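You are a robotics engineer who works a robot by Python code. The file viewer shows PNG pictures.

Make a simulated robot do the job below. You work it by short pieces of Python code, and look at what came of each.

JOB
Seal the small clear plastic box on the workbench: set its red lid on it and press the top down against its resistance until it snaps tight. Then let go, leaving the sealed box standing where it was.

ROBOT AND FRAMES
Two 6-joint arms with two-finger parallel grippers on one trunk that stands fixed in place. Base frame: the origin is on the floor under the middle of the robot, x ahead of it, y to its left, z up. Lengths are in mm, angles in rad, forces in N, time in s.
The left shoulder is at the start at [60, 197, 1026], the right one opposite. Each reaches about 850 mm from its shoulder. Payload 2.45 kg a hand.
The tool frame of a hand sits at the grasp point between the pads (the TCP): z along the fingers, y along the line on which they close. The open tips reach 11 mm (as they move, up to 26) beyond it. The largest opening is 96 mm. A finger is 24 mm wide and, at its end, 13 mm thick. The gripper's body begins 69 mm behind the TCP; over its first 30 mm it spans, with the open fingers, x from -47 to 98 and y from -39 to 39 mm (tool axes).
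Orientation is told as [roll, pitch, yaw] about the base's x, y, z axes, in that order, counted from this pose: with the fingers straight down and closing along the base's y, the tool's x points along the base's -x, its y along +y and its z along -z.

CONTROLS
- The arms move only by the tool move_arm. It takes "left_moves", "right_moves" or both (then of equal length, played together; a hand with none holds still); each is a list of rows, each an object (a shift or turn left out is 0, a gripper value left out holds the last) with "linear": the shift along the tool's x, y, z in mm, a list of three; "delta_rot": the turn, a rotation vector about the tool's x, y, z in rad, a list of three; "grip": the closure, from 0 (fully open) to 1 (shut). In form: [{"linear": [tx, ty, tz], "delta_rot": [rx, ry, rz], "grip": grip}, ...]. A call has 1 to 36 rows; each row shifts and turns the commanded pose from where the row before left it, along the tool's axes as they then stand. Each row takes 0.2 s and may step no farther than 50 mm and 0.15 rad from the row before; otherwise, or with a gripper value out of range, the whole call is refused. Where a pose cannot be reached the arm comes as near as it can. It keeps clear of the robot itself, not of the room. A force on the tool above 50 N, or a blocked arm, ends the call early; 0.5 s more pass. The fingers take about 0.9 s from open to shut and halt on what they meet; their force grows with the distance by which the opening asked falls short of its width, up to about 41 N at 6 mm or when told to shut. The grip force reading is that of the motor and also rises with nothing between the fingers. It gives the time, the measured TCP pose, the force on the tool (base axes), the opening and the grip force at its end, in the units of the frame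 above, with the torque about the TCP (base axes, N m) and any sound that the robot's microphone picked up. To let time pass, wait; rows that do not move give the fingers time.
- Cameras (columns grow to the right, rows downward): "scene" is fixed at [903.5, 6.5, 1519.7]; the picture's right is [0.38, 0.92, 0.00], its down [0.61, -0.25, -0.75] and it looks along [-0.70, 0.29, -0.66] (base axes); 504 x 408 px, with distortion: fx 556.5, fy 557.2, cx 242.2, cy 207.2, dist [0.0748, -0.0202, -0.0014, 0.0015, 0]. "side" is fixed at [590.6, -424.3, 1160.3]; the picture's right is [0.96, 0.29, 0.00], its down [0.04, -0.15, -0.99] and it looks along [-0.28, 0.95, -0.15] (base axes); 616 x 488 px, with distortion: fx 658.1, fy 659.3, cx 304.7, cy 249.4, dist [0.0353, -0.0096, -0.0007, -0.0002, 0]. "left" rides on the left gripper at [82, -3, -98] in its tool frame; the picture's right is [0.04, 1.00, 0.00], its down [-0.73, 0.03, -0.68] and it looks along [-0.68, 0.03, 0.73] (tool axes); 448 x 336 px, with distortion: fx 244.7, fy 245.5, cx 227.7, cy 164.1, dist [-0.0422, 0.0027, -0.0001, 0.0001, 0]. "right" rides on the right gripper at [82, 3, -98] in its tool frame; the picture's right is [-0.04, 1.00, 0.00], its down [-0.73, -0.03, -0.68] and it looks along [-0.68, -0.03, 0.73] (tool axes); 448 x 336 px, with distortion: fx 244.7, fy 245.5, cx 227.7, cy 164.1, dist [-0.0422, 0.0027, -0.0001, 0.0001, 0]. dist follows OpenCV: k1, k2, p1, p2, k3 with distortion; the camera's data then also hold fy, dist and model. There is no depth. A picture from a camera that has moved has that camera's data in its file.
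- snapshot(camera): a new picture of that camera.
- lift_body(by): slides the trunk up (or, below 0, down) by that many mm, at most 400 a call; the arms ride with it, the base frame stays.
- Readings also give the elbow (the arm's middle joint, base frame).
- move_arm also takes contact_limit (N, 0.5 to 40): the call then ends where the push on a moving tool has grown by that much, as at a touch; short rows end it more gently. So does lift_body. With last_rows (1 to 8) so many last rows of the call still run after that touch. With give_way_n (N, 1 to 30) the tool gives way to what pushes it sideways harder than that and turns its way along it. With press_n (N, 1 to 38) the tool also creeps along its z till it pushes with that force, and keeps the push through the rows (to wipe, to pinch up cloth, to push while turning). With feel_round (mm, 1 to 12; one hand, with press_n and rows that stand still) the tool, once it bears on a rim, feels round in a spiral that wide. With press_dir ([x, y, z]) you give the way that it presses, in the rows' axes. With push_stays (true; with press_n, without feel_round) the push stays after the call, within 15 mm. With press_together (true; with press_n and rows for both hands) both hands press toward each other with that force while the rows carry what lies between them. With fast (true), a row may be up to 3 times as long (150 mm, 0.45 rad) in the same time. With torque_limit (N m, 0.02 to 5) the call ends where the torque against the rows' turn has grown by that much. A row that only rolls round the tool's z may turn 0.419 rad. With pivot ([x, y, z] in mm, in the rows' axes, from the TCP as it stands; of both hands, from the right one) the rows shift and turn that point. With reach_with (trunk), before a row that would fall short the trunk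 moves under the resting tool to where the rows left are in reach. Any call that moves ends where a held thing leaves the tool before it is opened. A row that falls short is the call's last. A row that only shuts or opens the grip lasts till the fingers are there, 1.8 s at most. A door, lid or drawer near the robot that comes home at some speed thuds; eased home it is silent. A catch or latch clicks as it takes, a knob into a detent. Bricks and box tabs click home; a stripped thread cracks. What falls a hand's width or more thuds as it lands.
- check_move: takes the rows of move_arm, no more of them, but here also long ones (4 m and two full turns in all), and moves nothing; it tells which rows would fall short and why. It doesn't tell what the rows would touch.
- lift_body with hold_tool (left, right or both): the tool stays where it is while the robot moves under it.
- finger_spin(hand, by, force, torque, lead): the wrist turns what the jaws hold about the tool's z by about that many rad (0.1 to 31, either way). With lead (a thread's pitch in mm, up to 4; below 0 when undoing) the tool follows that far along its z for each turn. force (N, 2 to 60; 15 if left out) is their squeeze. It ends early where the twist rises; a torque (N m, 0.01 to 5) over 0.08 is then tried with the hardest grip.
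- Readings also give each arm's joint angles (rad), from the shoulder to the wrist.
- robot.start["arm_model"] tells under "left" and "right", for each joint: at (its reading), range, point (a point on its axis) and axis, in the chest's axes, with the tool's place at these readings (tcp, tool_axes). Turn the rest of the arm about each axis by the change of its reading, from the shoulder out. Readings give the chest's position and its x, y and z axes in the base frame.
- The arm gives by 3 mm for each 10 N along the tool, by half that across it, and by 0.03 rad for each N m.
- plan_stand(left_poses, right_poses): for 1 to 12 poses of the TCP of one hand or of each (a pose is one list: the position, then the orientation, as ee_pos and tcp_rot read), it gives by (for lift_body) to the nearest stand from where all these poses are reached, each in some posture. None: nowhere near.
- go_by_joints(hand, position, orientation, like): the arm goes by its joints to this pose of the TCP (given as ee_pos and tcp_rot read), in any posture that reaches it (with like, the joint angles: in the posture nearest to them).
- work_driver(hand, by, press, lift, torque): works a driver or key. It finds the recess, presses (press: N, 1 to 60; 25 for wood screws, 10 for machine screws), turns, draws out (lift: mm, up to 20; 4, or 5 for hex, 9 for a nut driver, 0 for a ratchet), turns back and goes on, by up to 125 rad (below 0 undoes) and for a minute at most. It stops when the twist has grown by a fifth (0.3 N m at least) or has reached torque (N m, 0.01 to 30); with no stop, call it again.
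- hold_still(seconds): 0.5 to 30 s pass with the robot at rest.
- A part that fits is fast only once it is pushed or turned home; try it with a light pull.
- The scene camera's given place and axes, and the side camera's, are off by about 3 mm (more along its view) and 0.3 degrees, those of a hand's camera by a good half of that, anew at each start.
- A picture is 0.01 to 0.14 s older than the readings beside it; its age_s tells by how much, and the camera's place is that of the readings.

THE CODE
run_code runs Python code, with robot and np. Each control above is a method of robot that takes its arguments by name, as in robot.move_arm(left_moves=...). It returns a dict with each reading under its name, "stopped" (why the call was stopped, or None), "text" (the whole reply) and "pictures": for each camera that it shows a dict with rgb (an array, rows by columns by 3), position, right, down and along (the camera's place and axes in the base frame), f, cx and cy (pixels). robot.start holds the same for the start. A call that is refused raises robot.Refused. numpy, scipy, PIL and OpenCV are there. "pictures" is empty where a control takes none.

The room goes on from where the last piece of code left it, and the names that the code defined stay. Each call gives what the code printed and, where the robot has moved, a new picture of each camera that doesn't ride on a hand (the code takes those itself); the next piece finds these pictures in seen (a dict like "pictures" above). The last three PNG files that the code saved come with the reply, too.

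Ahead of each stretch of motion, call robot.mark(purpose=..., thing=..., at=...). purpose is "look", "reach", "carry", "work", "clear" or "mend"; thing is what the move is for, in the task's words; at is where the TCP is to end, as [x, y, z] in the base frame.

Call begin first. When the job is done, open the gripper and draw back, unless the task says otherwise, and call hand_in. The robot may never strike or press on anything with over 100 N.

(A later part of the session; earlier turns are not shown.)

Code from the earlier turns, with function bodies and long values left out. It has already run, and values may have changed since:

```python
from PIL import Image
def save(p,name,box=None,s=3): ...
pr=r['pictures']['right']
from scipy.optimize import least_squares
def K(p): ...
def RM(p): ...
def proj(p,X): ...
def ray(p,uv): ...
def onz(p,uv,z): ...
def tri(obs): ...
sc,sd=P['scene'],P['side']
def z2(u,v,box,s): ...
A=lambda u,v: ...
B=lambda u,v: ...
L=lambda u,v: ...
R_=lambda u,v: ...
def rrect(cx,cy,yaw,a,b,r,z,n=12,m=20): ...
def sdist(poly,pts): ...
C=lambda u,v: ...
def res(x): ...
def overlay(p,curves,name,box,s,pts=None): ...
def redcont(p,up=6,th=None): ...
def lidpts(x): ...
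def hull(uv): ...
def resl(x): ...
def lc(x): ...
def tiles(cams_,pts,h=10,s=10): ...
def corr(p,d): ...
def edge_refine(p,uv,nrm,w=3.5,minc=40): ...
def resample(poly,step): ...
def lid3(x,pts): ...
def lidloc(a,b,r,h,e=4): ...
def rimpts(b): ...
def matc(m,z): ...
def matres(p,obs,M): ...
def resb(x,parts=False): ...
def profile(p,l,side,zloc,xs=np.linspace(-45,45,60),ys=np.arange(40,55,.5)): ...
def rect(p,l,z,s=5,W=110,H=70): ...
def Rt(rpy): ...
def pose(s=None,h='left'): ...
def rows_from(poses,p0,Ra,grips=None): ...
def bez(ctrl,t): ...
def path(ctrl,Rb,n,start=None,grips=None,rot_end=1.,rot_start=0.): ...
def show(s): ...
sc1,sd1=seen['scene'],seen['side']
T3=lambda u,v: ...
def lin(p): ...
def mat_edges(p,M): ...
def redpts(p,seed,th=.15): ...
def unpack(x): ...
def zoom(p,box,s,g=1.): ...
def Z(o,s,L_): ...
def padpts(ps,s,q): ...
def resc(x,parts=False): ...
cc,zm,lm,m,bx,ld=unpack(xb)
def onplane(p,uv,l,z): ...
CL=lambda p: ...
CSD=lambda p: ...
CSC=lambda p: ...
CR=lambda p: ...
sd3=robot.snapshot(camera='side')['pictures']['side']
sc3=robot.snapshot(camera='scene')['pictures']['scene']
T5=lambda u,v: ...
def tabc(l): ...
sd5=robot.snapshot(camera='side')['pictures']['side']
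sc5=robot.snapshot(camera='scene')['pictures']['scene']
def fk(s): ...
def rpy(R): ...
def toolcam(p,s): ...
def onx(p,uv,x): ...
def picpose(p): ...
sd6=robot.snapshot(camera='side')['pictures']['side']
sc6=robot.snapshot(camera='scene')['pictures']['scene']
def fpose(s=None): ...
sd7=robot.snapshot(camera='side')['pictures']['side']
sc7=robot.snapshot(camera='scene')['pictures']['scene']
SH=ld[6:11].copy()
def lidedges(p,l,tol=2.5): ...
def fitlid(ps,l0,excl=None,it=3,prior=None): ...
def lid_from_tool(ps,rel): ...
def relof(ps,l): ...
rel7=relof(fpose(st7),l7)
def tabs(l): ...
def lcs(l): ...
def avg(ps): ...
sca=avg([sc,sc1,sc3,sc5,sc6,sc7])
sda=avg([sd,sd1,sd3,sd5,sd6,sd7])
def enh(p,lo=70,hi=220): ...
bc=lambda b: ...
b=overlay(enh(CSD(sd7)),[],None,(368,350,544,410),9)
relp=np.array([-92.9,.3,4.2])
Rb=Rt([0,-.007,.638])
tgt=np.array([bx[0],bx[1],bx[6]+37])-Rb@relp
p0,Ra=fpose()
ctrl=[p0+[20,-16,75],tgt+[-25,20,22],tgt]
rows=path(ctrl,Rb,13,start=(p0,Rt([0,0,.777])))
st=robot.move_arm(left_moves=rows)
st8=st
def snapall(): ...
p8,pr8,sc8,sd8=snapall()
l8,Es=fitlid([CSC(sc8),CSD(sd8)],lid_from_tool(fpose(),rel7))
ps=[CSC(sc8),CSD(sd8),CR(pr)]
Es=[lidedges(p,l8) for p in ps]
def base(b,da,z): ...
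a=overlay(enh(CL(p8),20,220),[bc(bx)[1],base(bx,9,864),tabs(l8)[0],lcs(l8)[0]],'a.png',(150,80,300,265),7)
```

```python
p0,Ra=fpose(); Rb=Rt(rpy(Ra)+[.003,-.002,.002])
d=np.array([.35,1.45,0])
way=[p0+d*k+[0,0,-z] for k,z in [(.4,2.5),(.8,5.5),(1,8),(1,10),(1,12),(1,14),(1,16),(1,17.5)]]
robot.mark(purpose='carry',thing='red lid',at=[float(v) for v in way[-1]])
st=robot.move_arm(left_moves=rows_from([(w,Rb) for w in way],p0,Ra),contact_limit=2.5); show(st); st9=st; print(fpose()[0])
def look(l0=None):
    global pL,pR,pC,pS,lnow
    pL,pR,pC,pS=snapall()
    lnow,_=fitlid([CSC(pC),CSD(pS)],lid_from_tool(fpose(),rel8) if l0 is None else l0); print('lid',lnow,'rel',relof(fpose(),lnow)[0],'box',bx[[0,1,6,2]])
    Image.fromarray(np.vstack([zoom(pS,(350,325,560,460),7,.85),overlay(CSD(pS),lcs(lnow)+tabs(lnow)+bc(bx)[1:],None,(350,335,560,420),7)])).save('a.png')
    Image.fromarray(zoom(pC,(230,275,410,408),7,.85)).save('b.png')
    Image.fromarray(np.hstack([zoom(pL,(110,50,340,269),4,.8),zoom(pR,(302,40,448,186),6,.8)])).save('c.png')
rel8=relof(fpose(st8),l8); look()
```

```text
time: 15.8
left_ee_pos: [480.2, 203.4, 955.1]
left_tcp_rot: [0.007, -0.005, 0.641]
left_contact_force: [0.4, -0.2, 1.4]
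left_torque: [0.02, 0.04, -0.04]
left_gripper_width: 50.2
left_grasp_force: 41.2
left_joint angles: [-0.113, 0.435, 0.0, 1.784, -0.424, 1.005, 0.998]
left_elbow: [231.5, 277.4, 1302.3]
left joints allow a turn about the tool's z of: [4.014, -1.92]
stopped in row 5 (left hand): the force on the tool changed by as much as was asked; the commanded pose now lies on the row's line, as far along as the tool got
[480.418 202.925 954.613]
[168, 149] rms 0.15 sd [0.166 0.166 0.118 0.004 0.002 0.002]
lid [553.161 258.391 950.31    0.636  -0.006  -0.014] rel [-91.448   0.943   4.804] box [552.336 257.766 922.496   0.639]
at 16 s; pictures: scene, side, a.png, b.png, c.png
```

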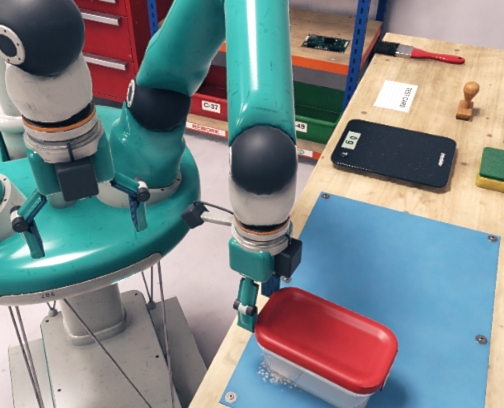

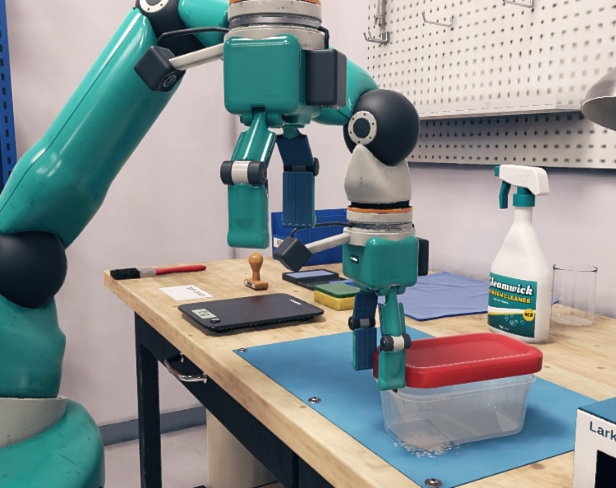

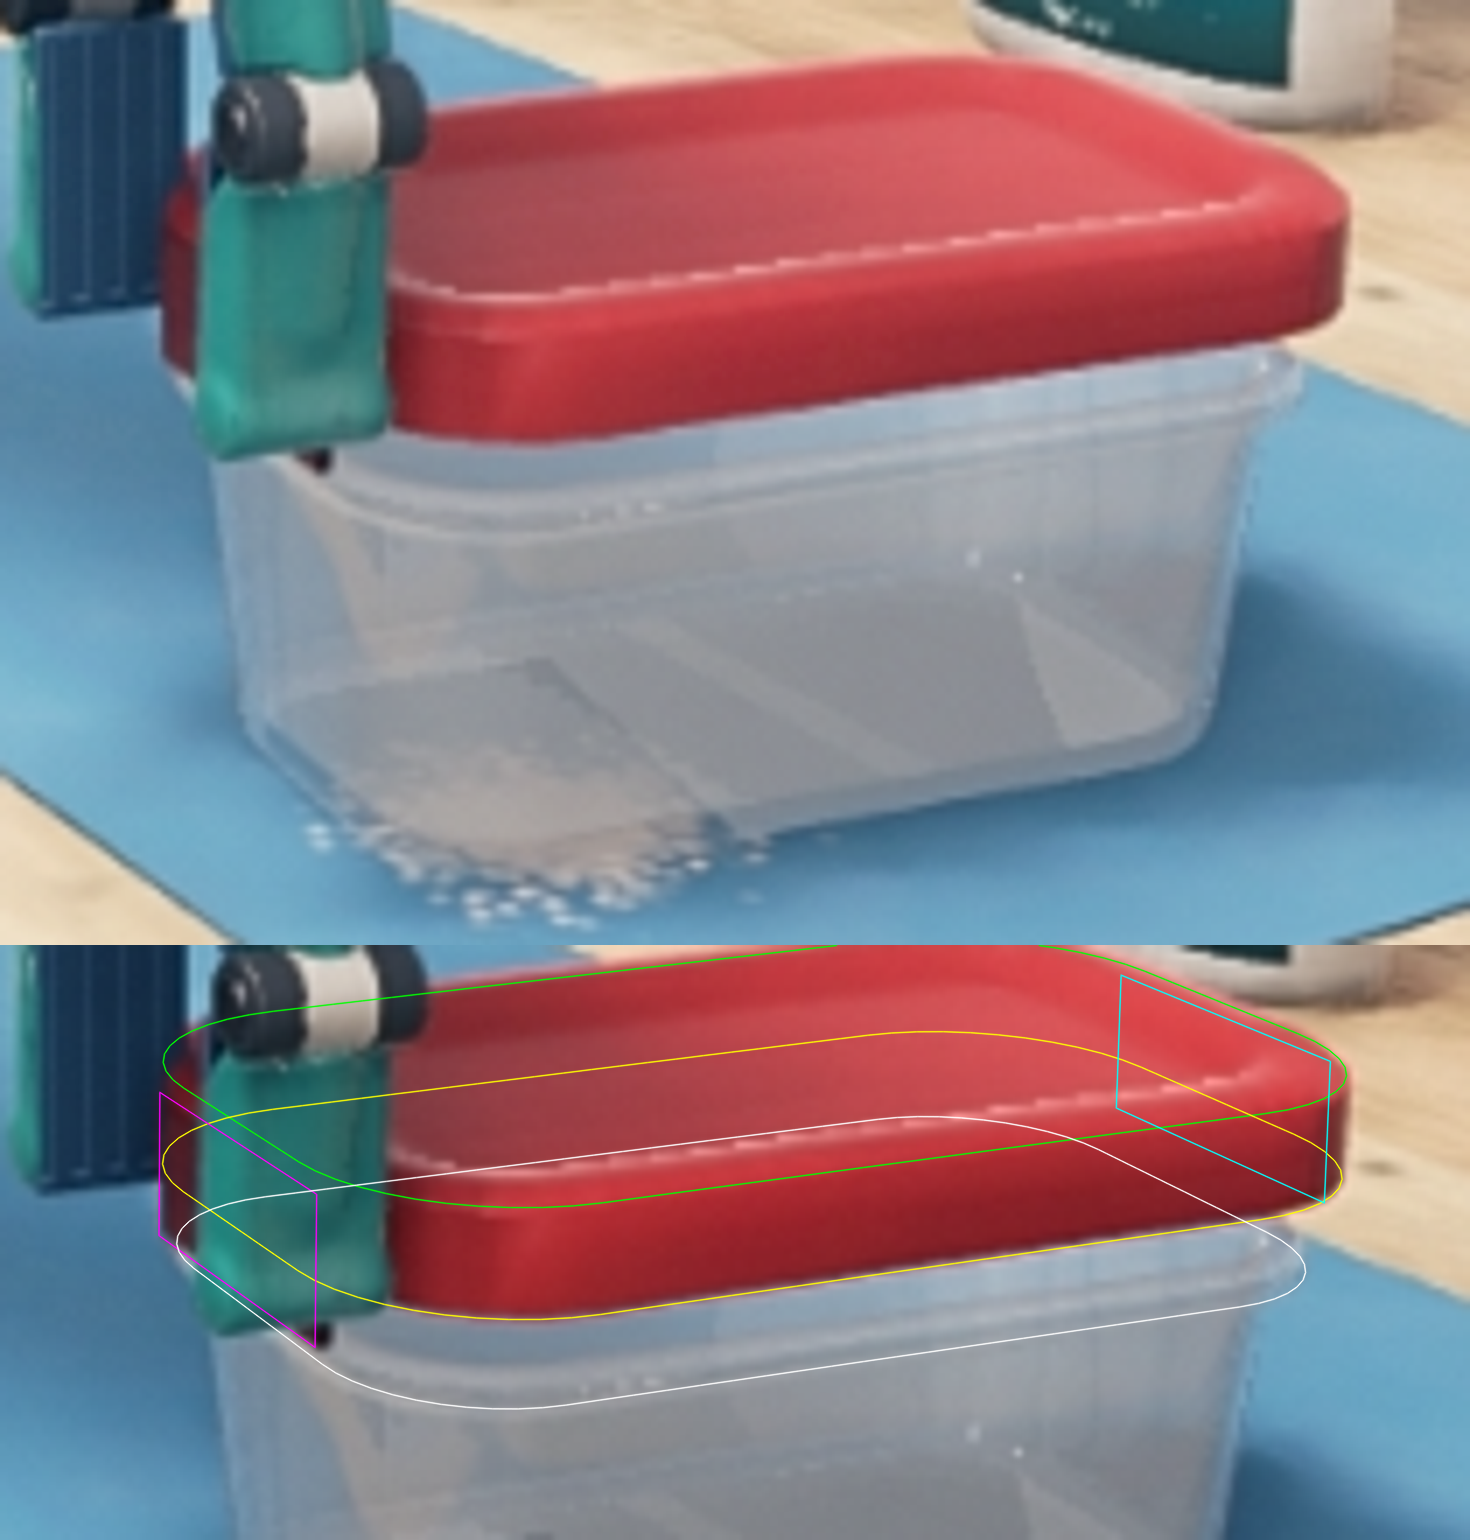

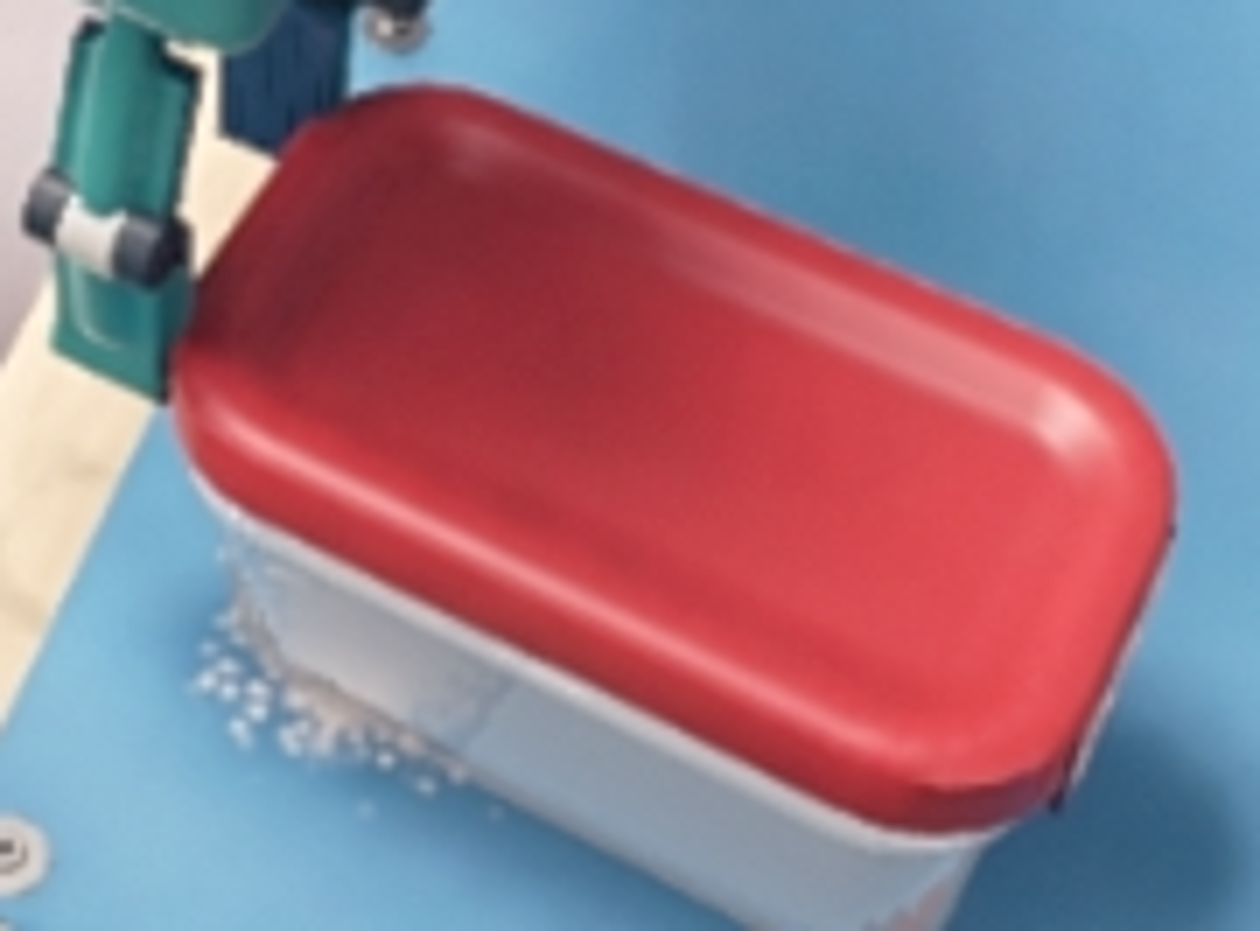

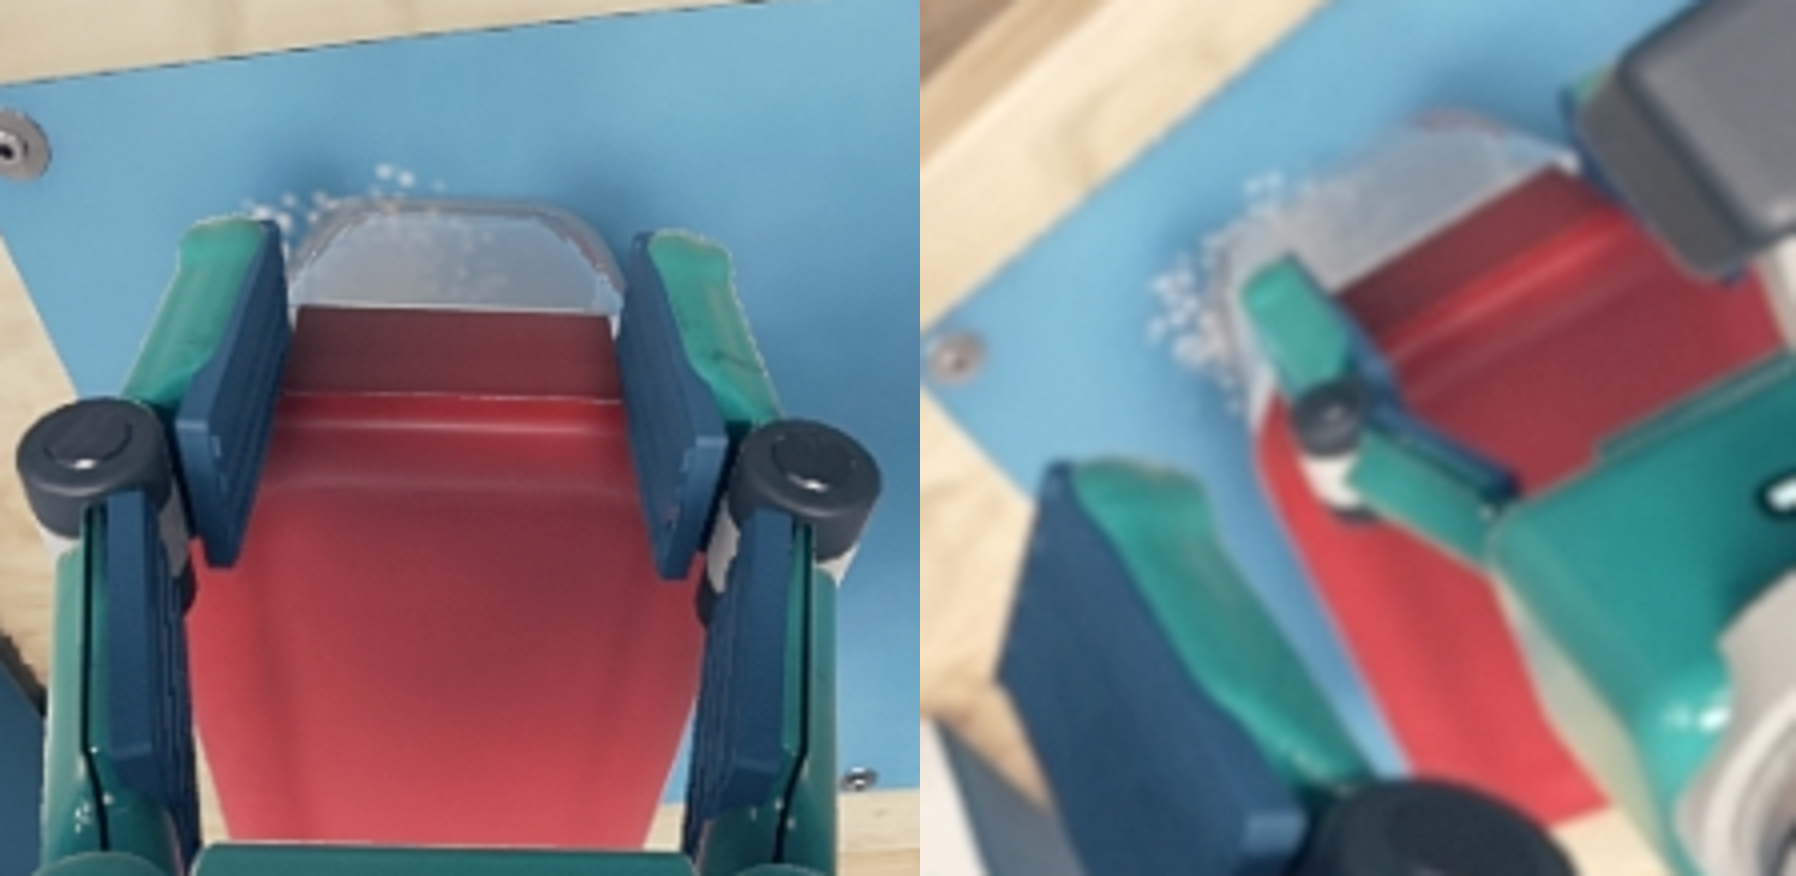

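```python
p9,pr9,sc9,sd9=pL,pR,pC,pS; l9=lnow.copy()
bxx=(366,335,406,400)
Image.fromarray(np.hstack([zoom(sc7,bxx,11),zoom(sc8,bxx,11),zoom(sc9,bxx,11),overlay(CSC(sc9),[tabs(l9)[1],bc(bx)[0]],None,bxx,11)])).save('a.png')
bxx=(368,355,413,405)
Image.fromarray(np.hstack([zoom(sd8,bxx,13),zoom(sd9,bxx,13),overlay(CSD(sd9),[tabs(l9)[0],bc(bx)[0]],None,bxx,13)])).save('b.png')
Image.fromarray(np.vstack([zoom(p8,(170,110,280,140),14),zoom(p9,(170,110,280,140),14)])).save('c.png')
```

```text
at 16 s; pictures: a.png, b.png, c.png
```

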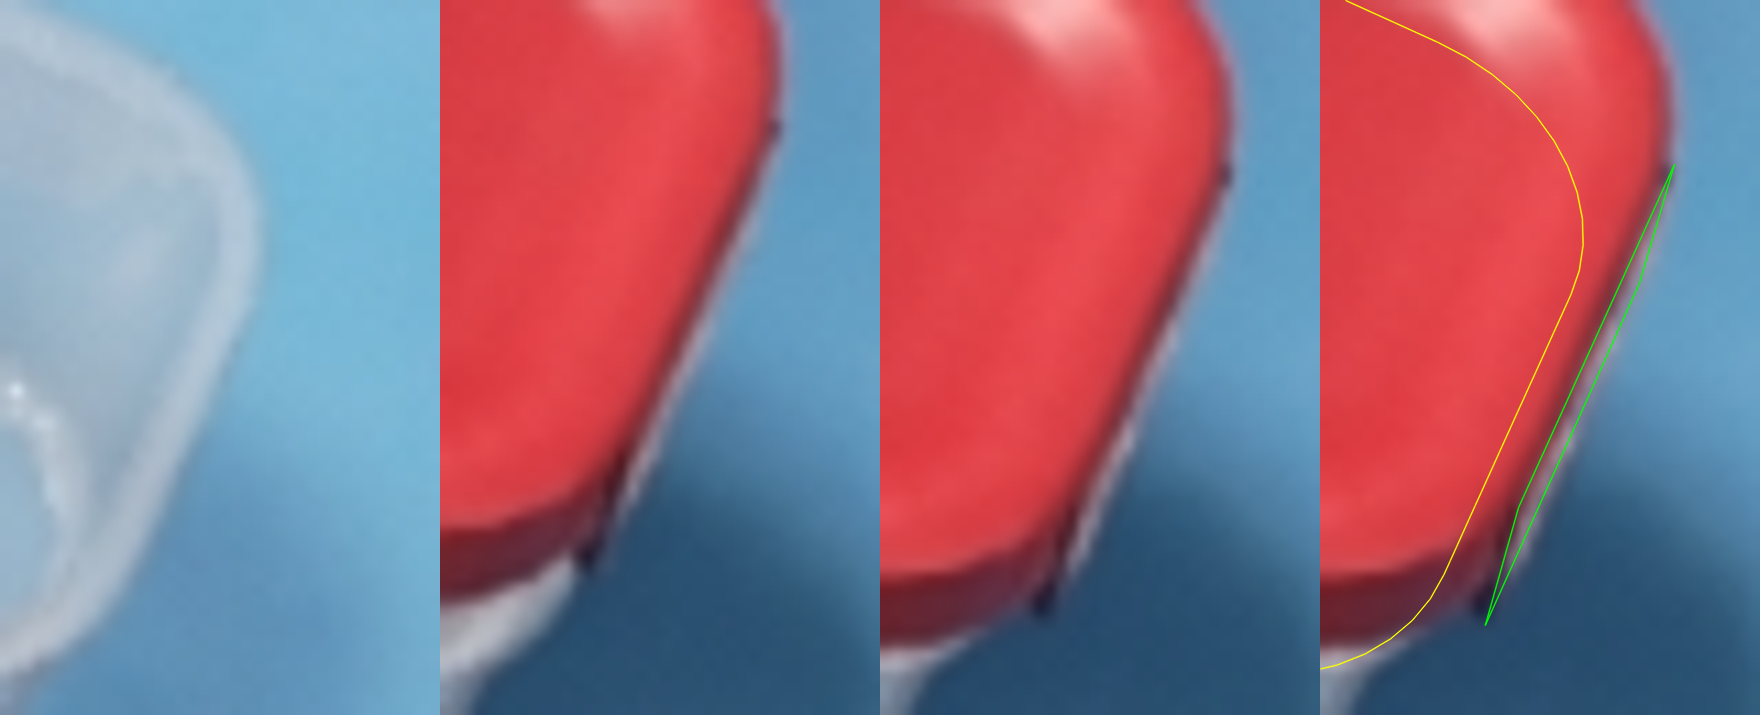

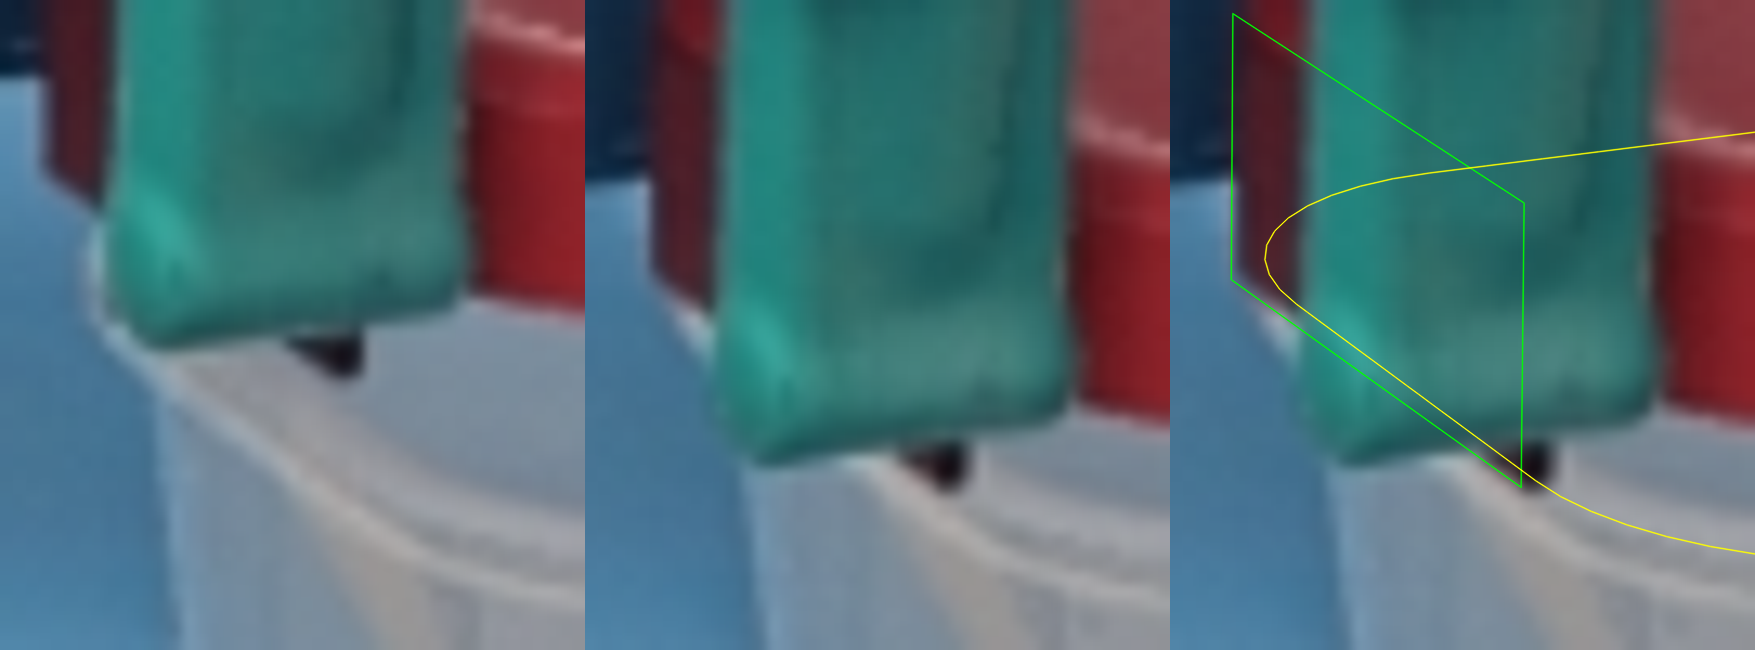

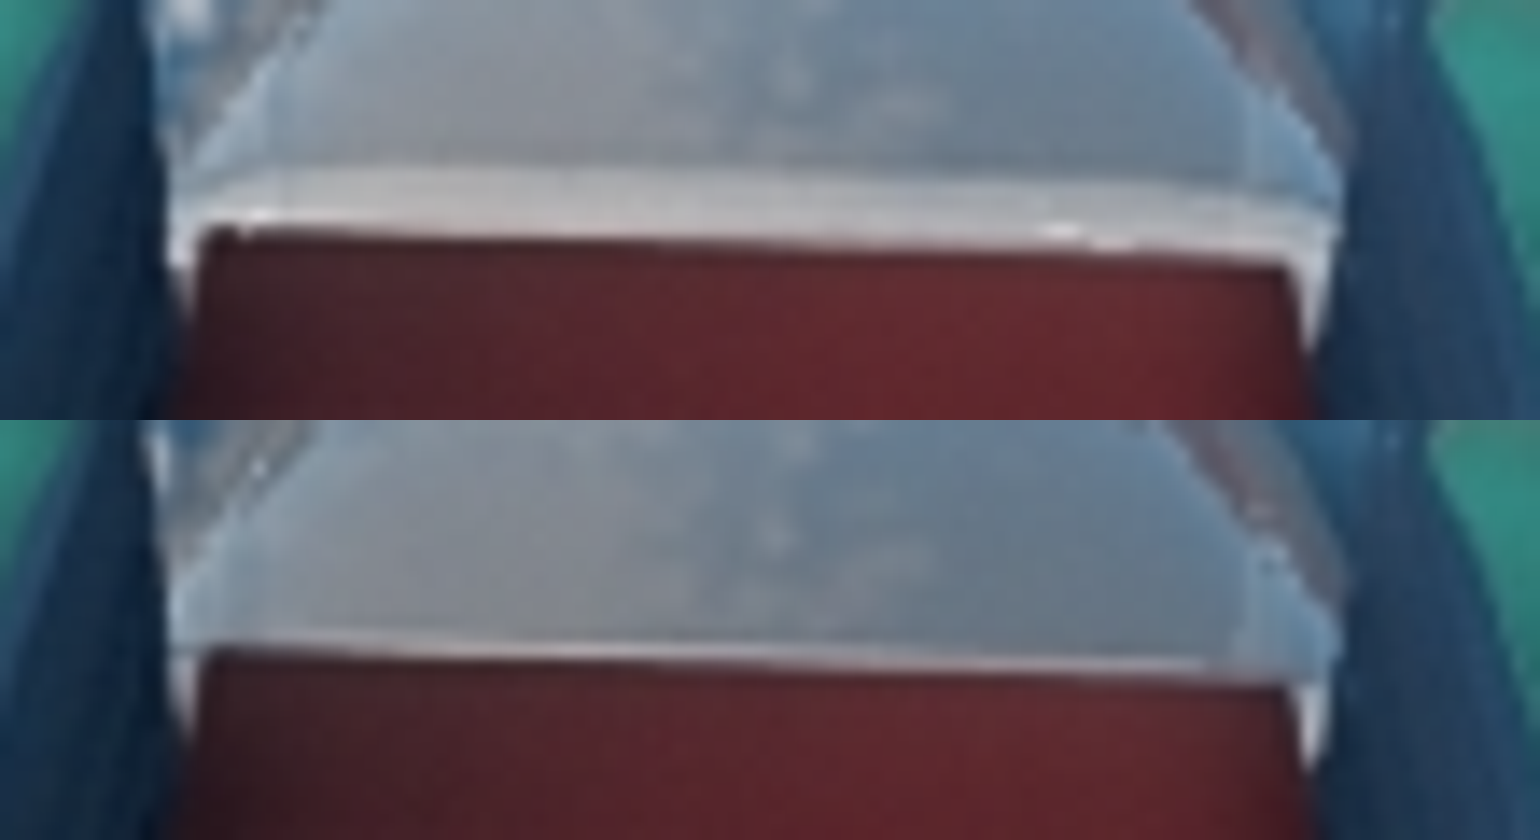

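```python
p0,Ra=fpose(); ax=np.array([np.cos(.639),np.sin(.639),0]); ay=np.array([-np.sin(.639),np.cos(.639),0]); e0=rpy(Ra)
steps=[(-.3,.8,.011),(-.8,.8,.023),(-1.6,-.2,.023),(-1.6,-2.2,.017),(-1.5,-4.2,.009),(-1.4,-6.2,.005)]+[(-1.4,-z,.005) for z in np.arange(8.2,26.3,2)]
poses=[(p0+ax*a+[0,0,z],Rt(e0+[0,pt,0])) for a,z,pt in steps]
robot.mark(purpose='carry',thing='red lid',at=[float(v) for v in poses[-3][0]])
st=robot.move_arm(left_moves=rows_from(poses,p0,Ra),contact_limit=3); show(st); st10=st; print(fpose()[0])
look()
```

```text
time: 18.3
left_ee_pos: [478.8, 204.4, 945.1]
left_tcp_rot: [0.001, -0.002, 0.643]
left_contact_force: [-0.5, 0.6, 0.4]
left_torque: [-0.03, 0.0, 0.02]
left_gripper_width: 50.2
left_grasp_force: 41.1
left_joint angles: [-0.101, 0.443, 0.0, 1.806, -0.429, 0.97, 1.002]
left_elbow: [234.1, 279.9, 1300.4]
left joints allow a turn about the tool's z of: [4.014, -1.92]
stopped in row 10 (left hand): the force on the tool changed by as much as was asked; the commanded pose now lies on the row's line, as far along as the tool got
[479.218 203.694 944.575]
[161, 146] rms 0.15 sd [0.2   0.185 0.12  0.004 0.002 0.002]
lid [551.89  258.835 940.25    0.643   0.002  -0.017] rel [-91.208   0.564   4.619] box [552.336 257.766 922.496   0.639]
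at 18 s; pictures: scene, side, a.png, b.png, c.png
```

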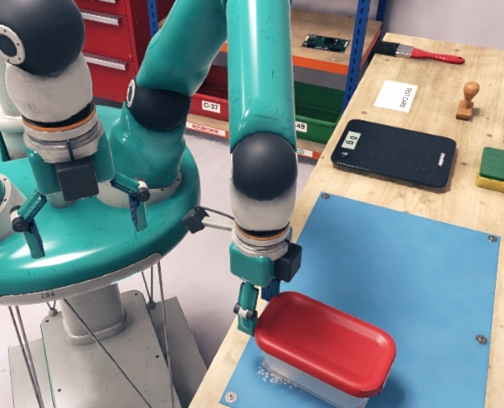

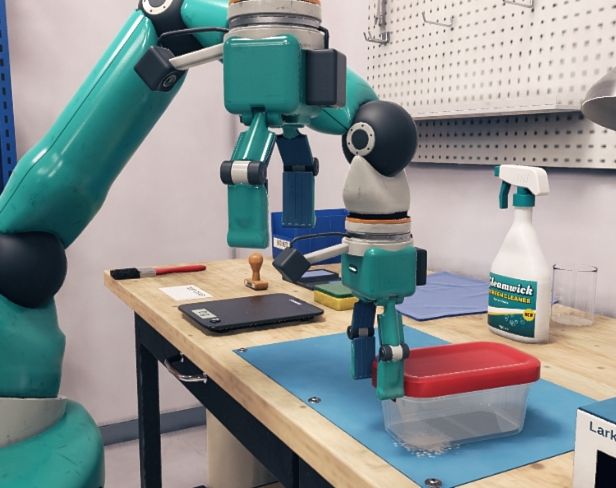

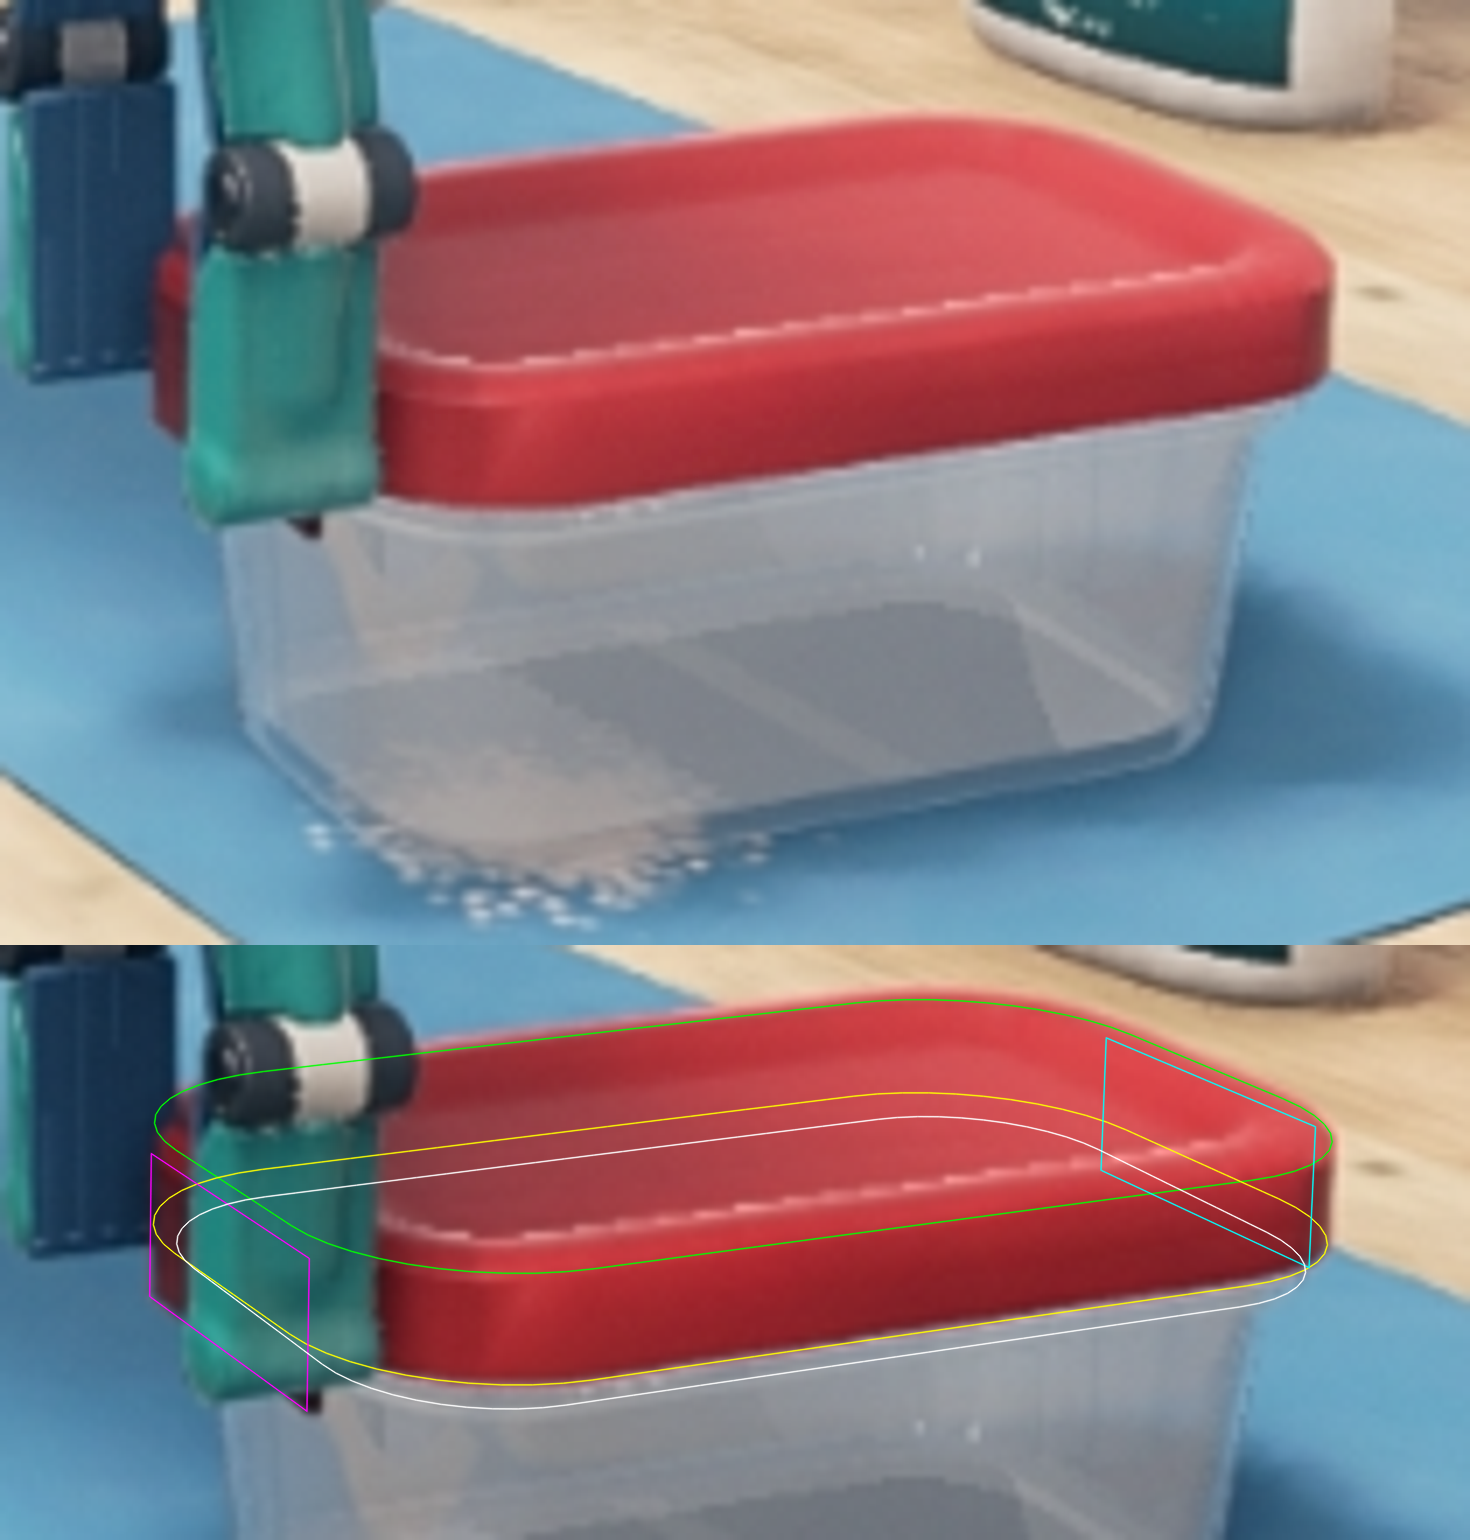

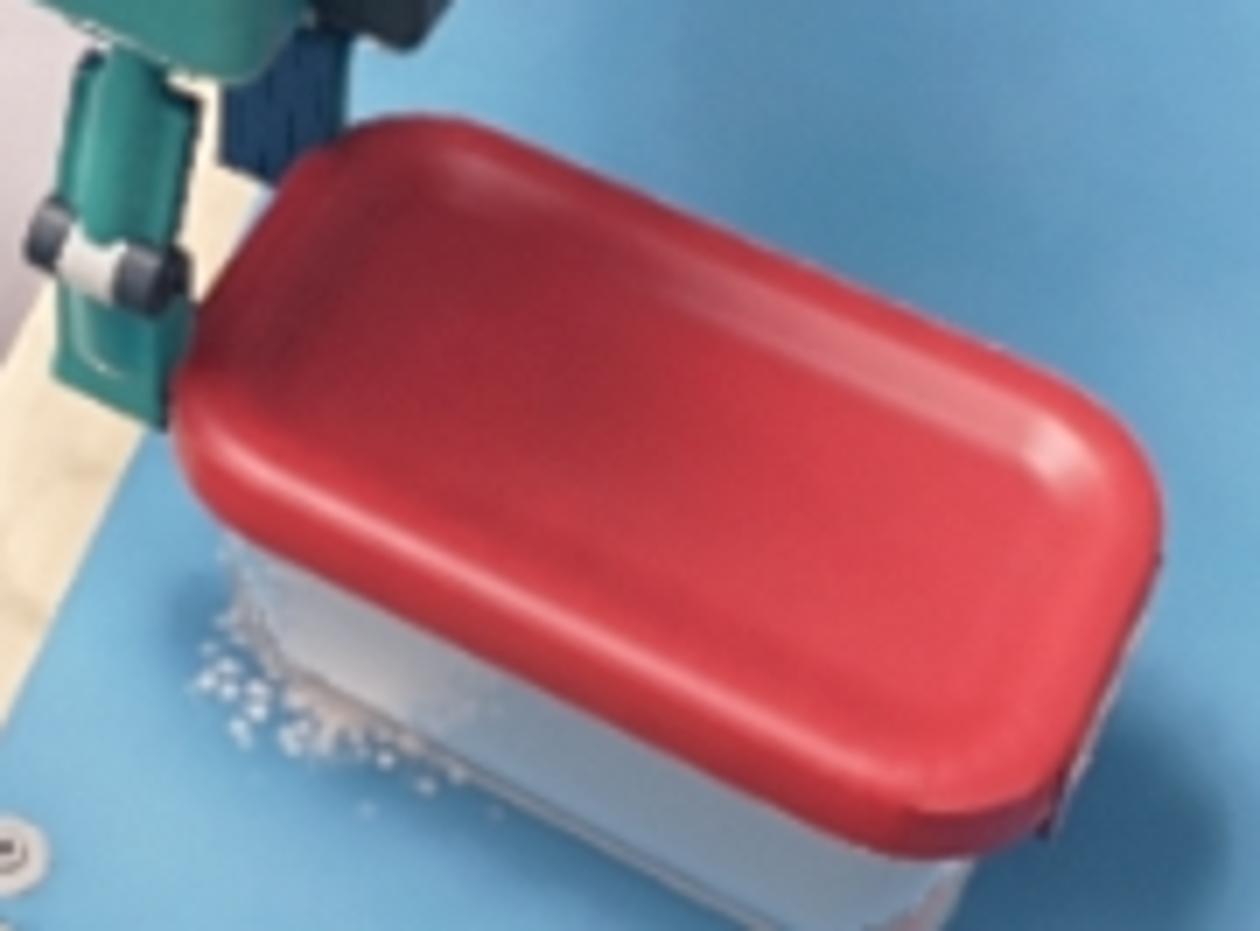

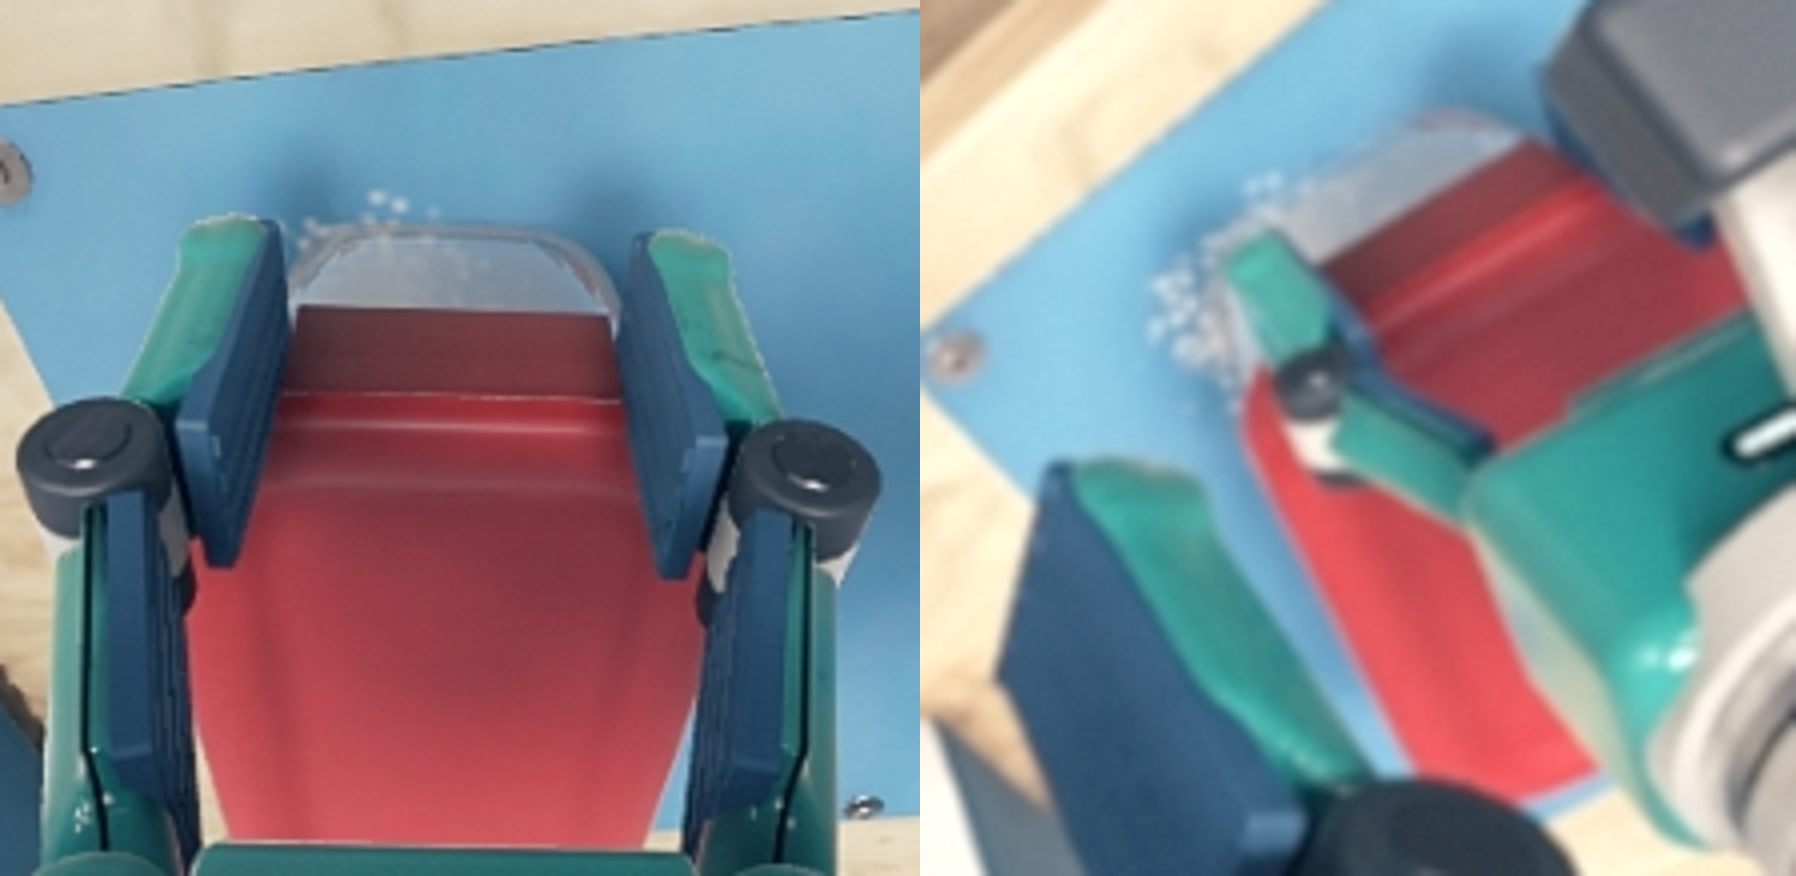

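```python
l10=lnow.copy(); p0,Ra=fpose(); e0=rpy(Ra)
steps=[(-.5,.8,-.002),(-1.,.6,-.004),(-1.,-.8,-.004)]+[(-.9,-z,-.004) for z in np.arange(2.4,16,1.8)]
poses=[(p0+ay*a-ax*.3+[0,0,z],Rt(e0+[0,0,yw])) for a,z,yw in steps]
robot.mark(purpose='carry',thing='red lid',at=[float(v) for v in poses[-3][0]])
st=robot.move_arm(left_moves=rows_from(poses,p0,Ra),contact_limit=4); show(st); st11=st; print(fpose()[0])
look()
```

```text
time: 19.8
left_ee_pos: [478.8, 202.3, 943.8]
left_tcp_rot: [0.008, -0.007, 0.644]
left_contact_force: [-1.7, -0.1, 0.8]
left_torque: [0.04, 0.04, 0.01]
left_gripper_width: 50.2
left_grasp_force: 40.1
left_joint angles: [-0.108, 0.449, 0.0, 1.803, -0.436, 0.976, 1.016]
left_elbow: [235.5, 275.3, 1300.9]
left joints allow a turn about the tool's z of: [4.014, -1.92]
stopped in row 5 (left hand): the force on the tool changed by as much as was asked; the commanded pose now lies on the row's line, as far along as the tool got
[479.305 201.942 943.95 ]
[162, 146] rms 0.15 sd [0.195 0.174 0.123 0.004 0.003 0.002]
lid [552.434 257.231 940.355   0.645  -0.001  -0.009] rel [-91.652   0.217   4.195] box [552.336 257.766 922.496   0.639]
at 20 s; pictures: scene, side, a.png, b.png, c.png
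```

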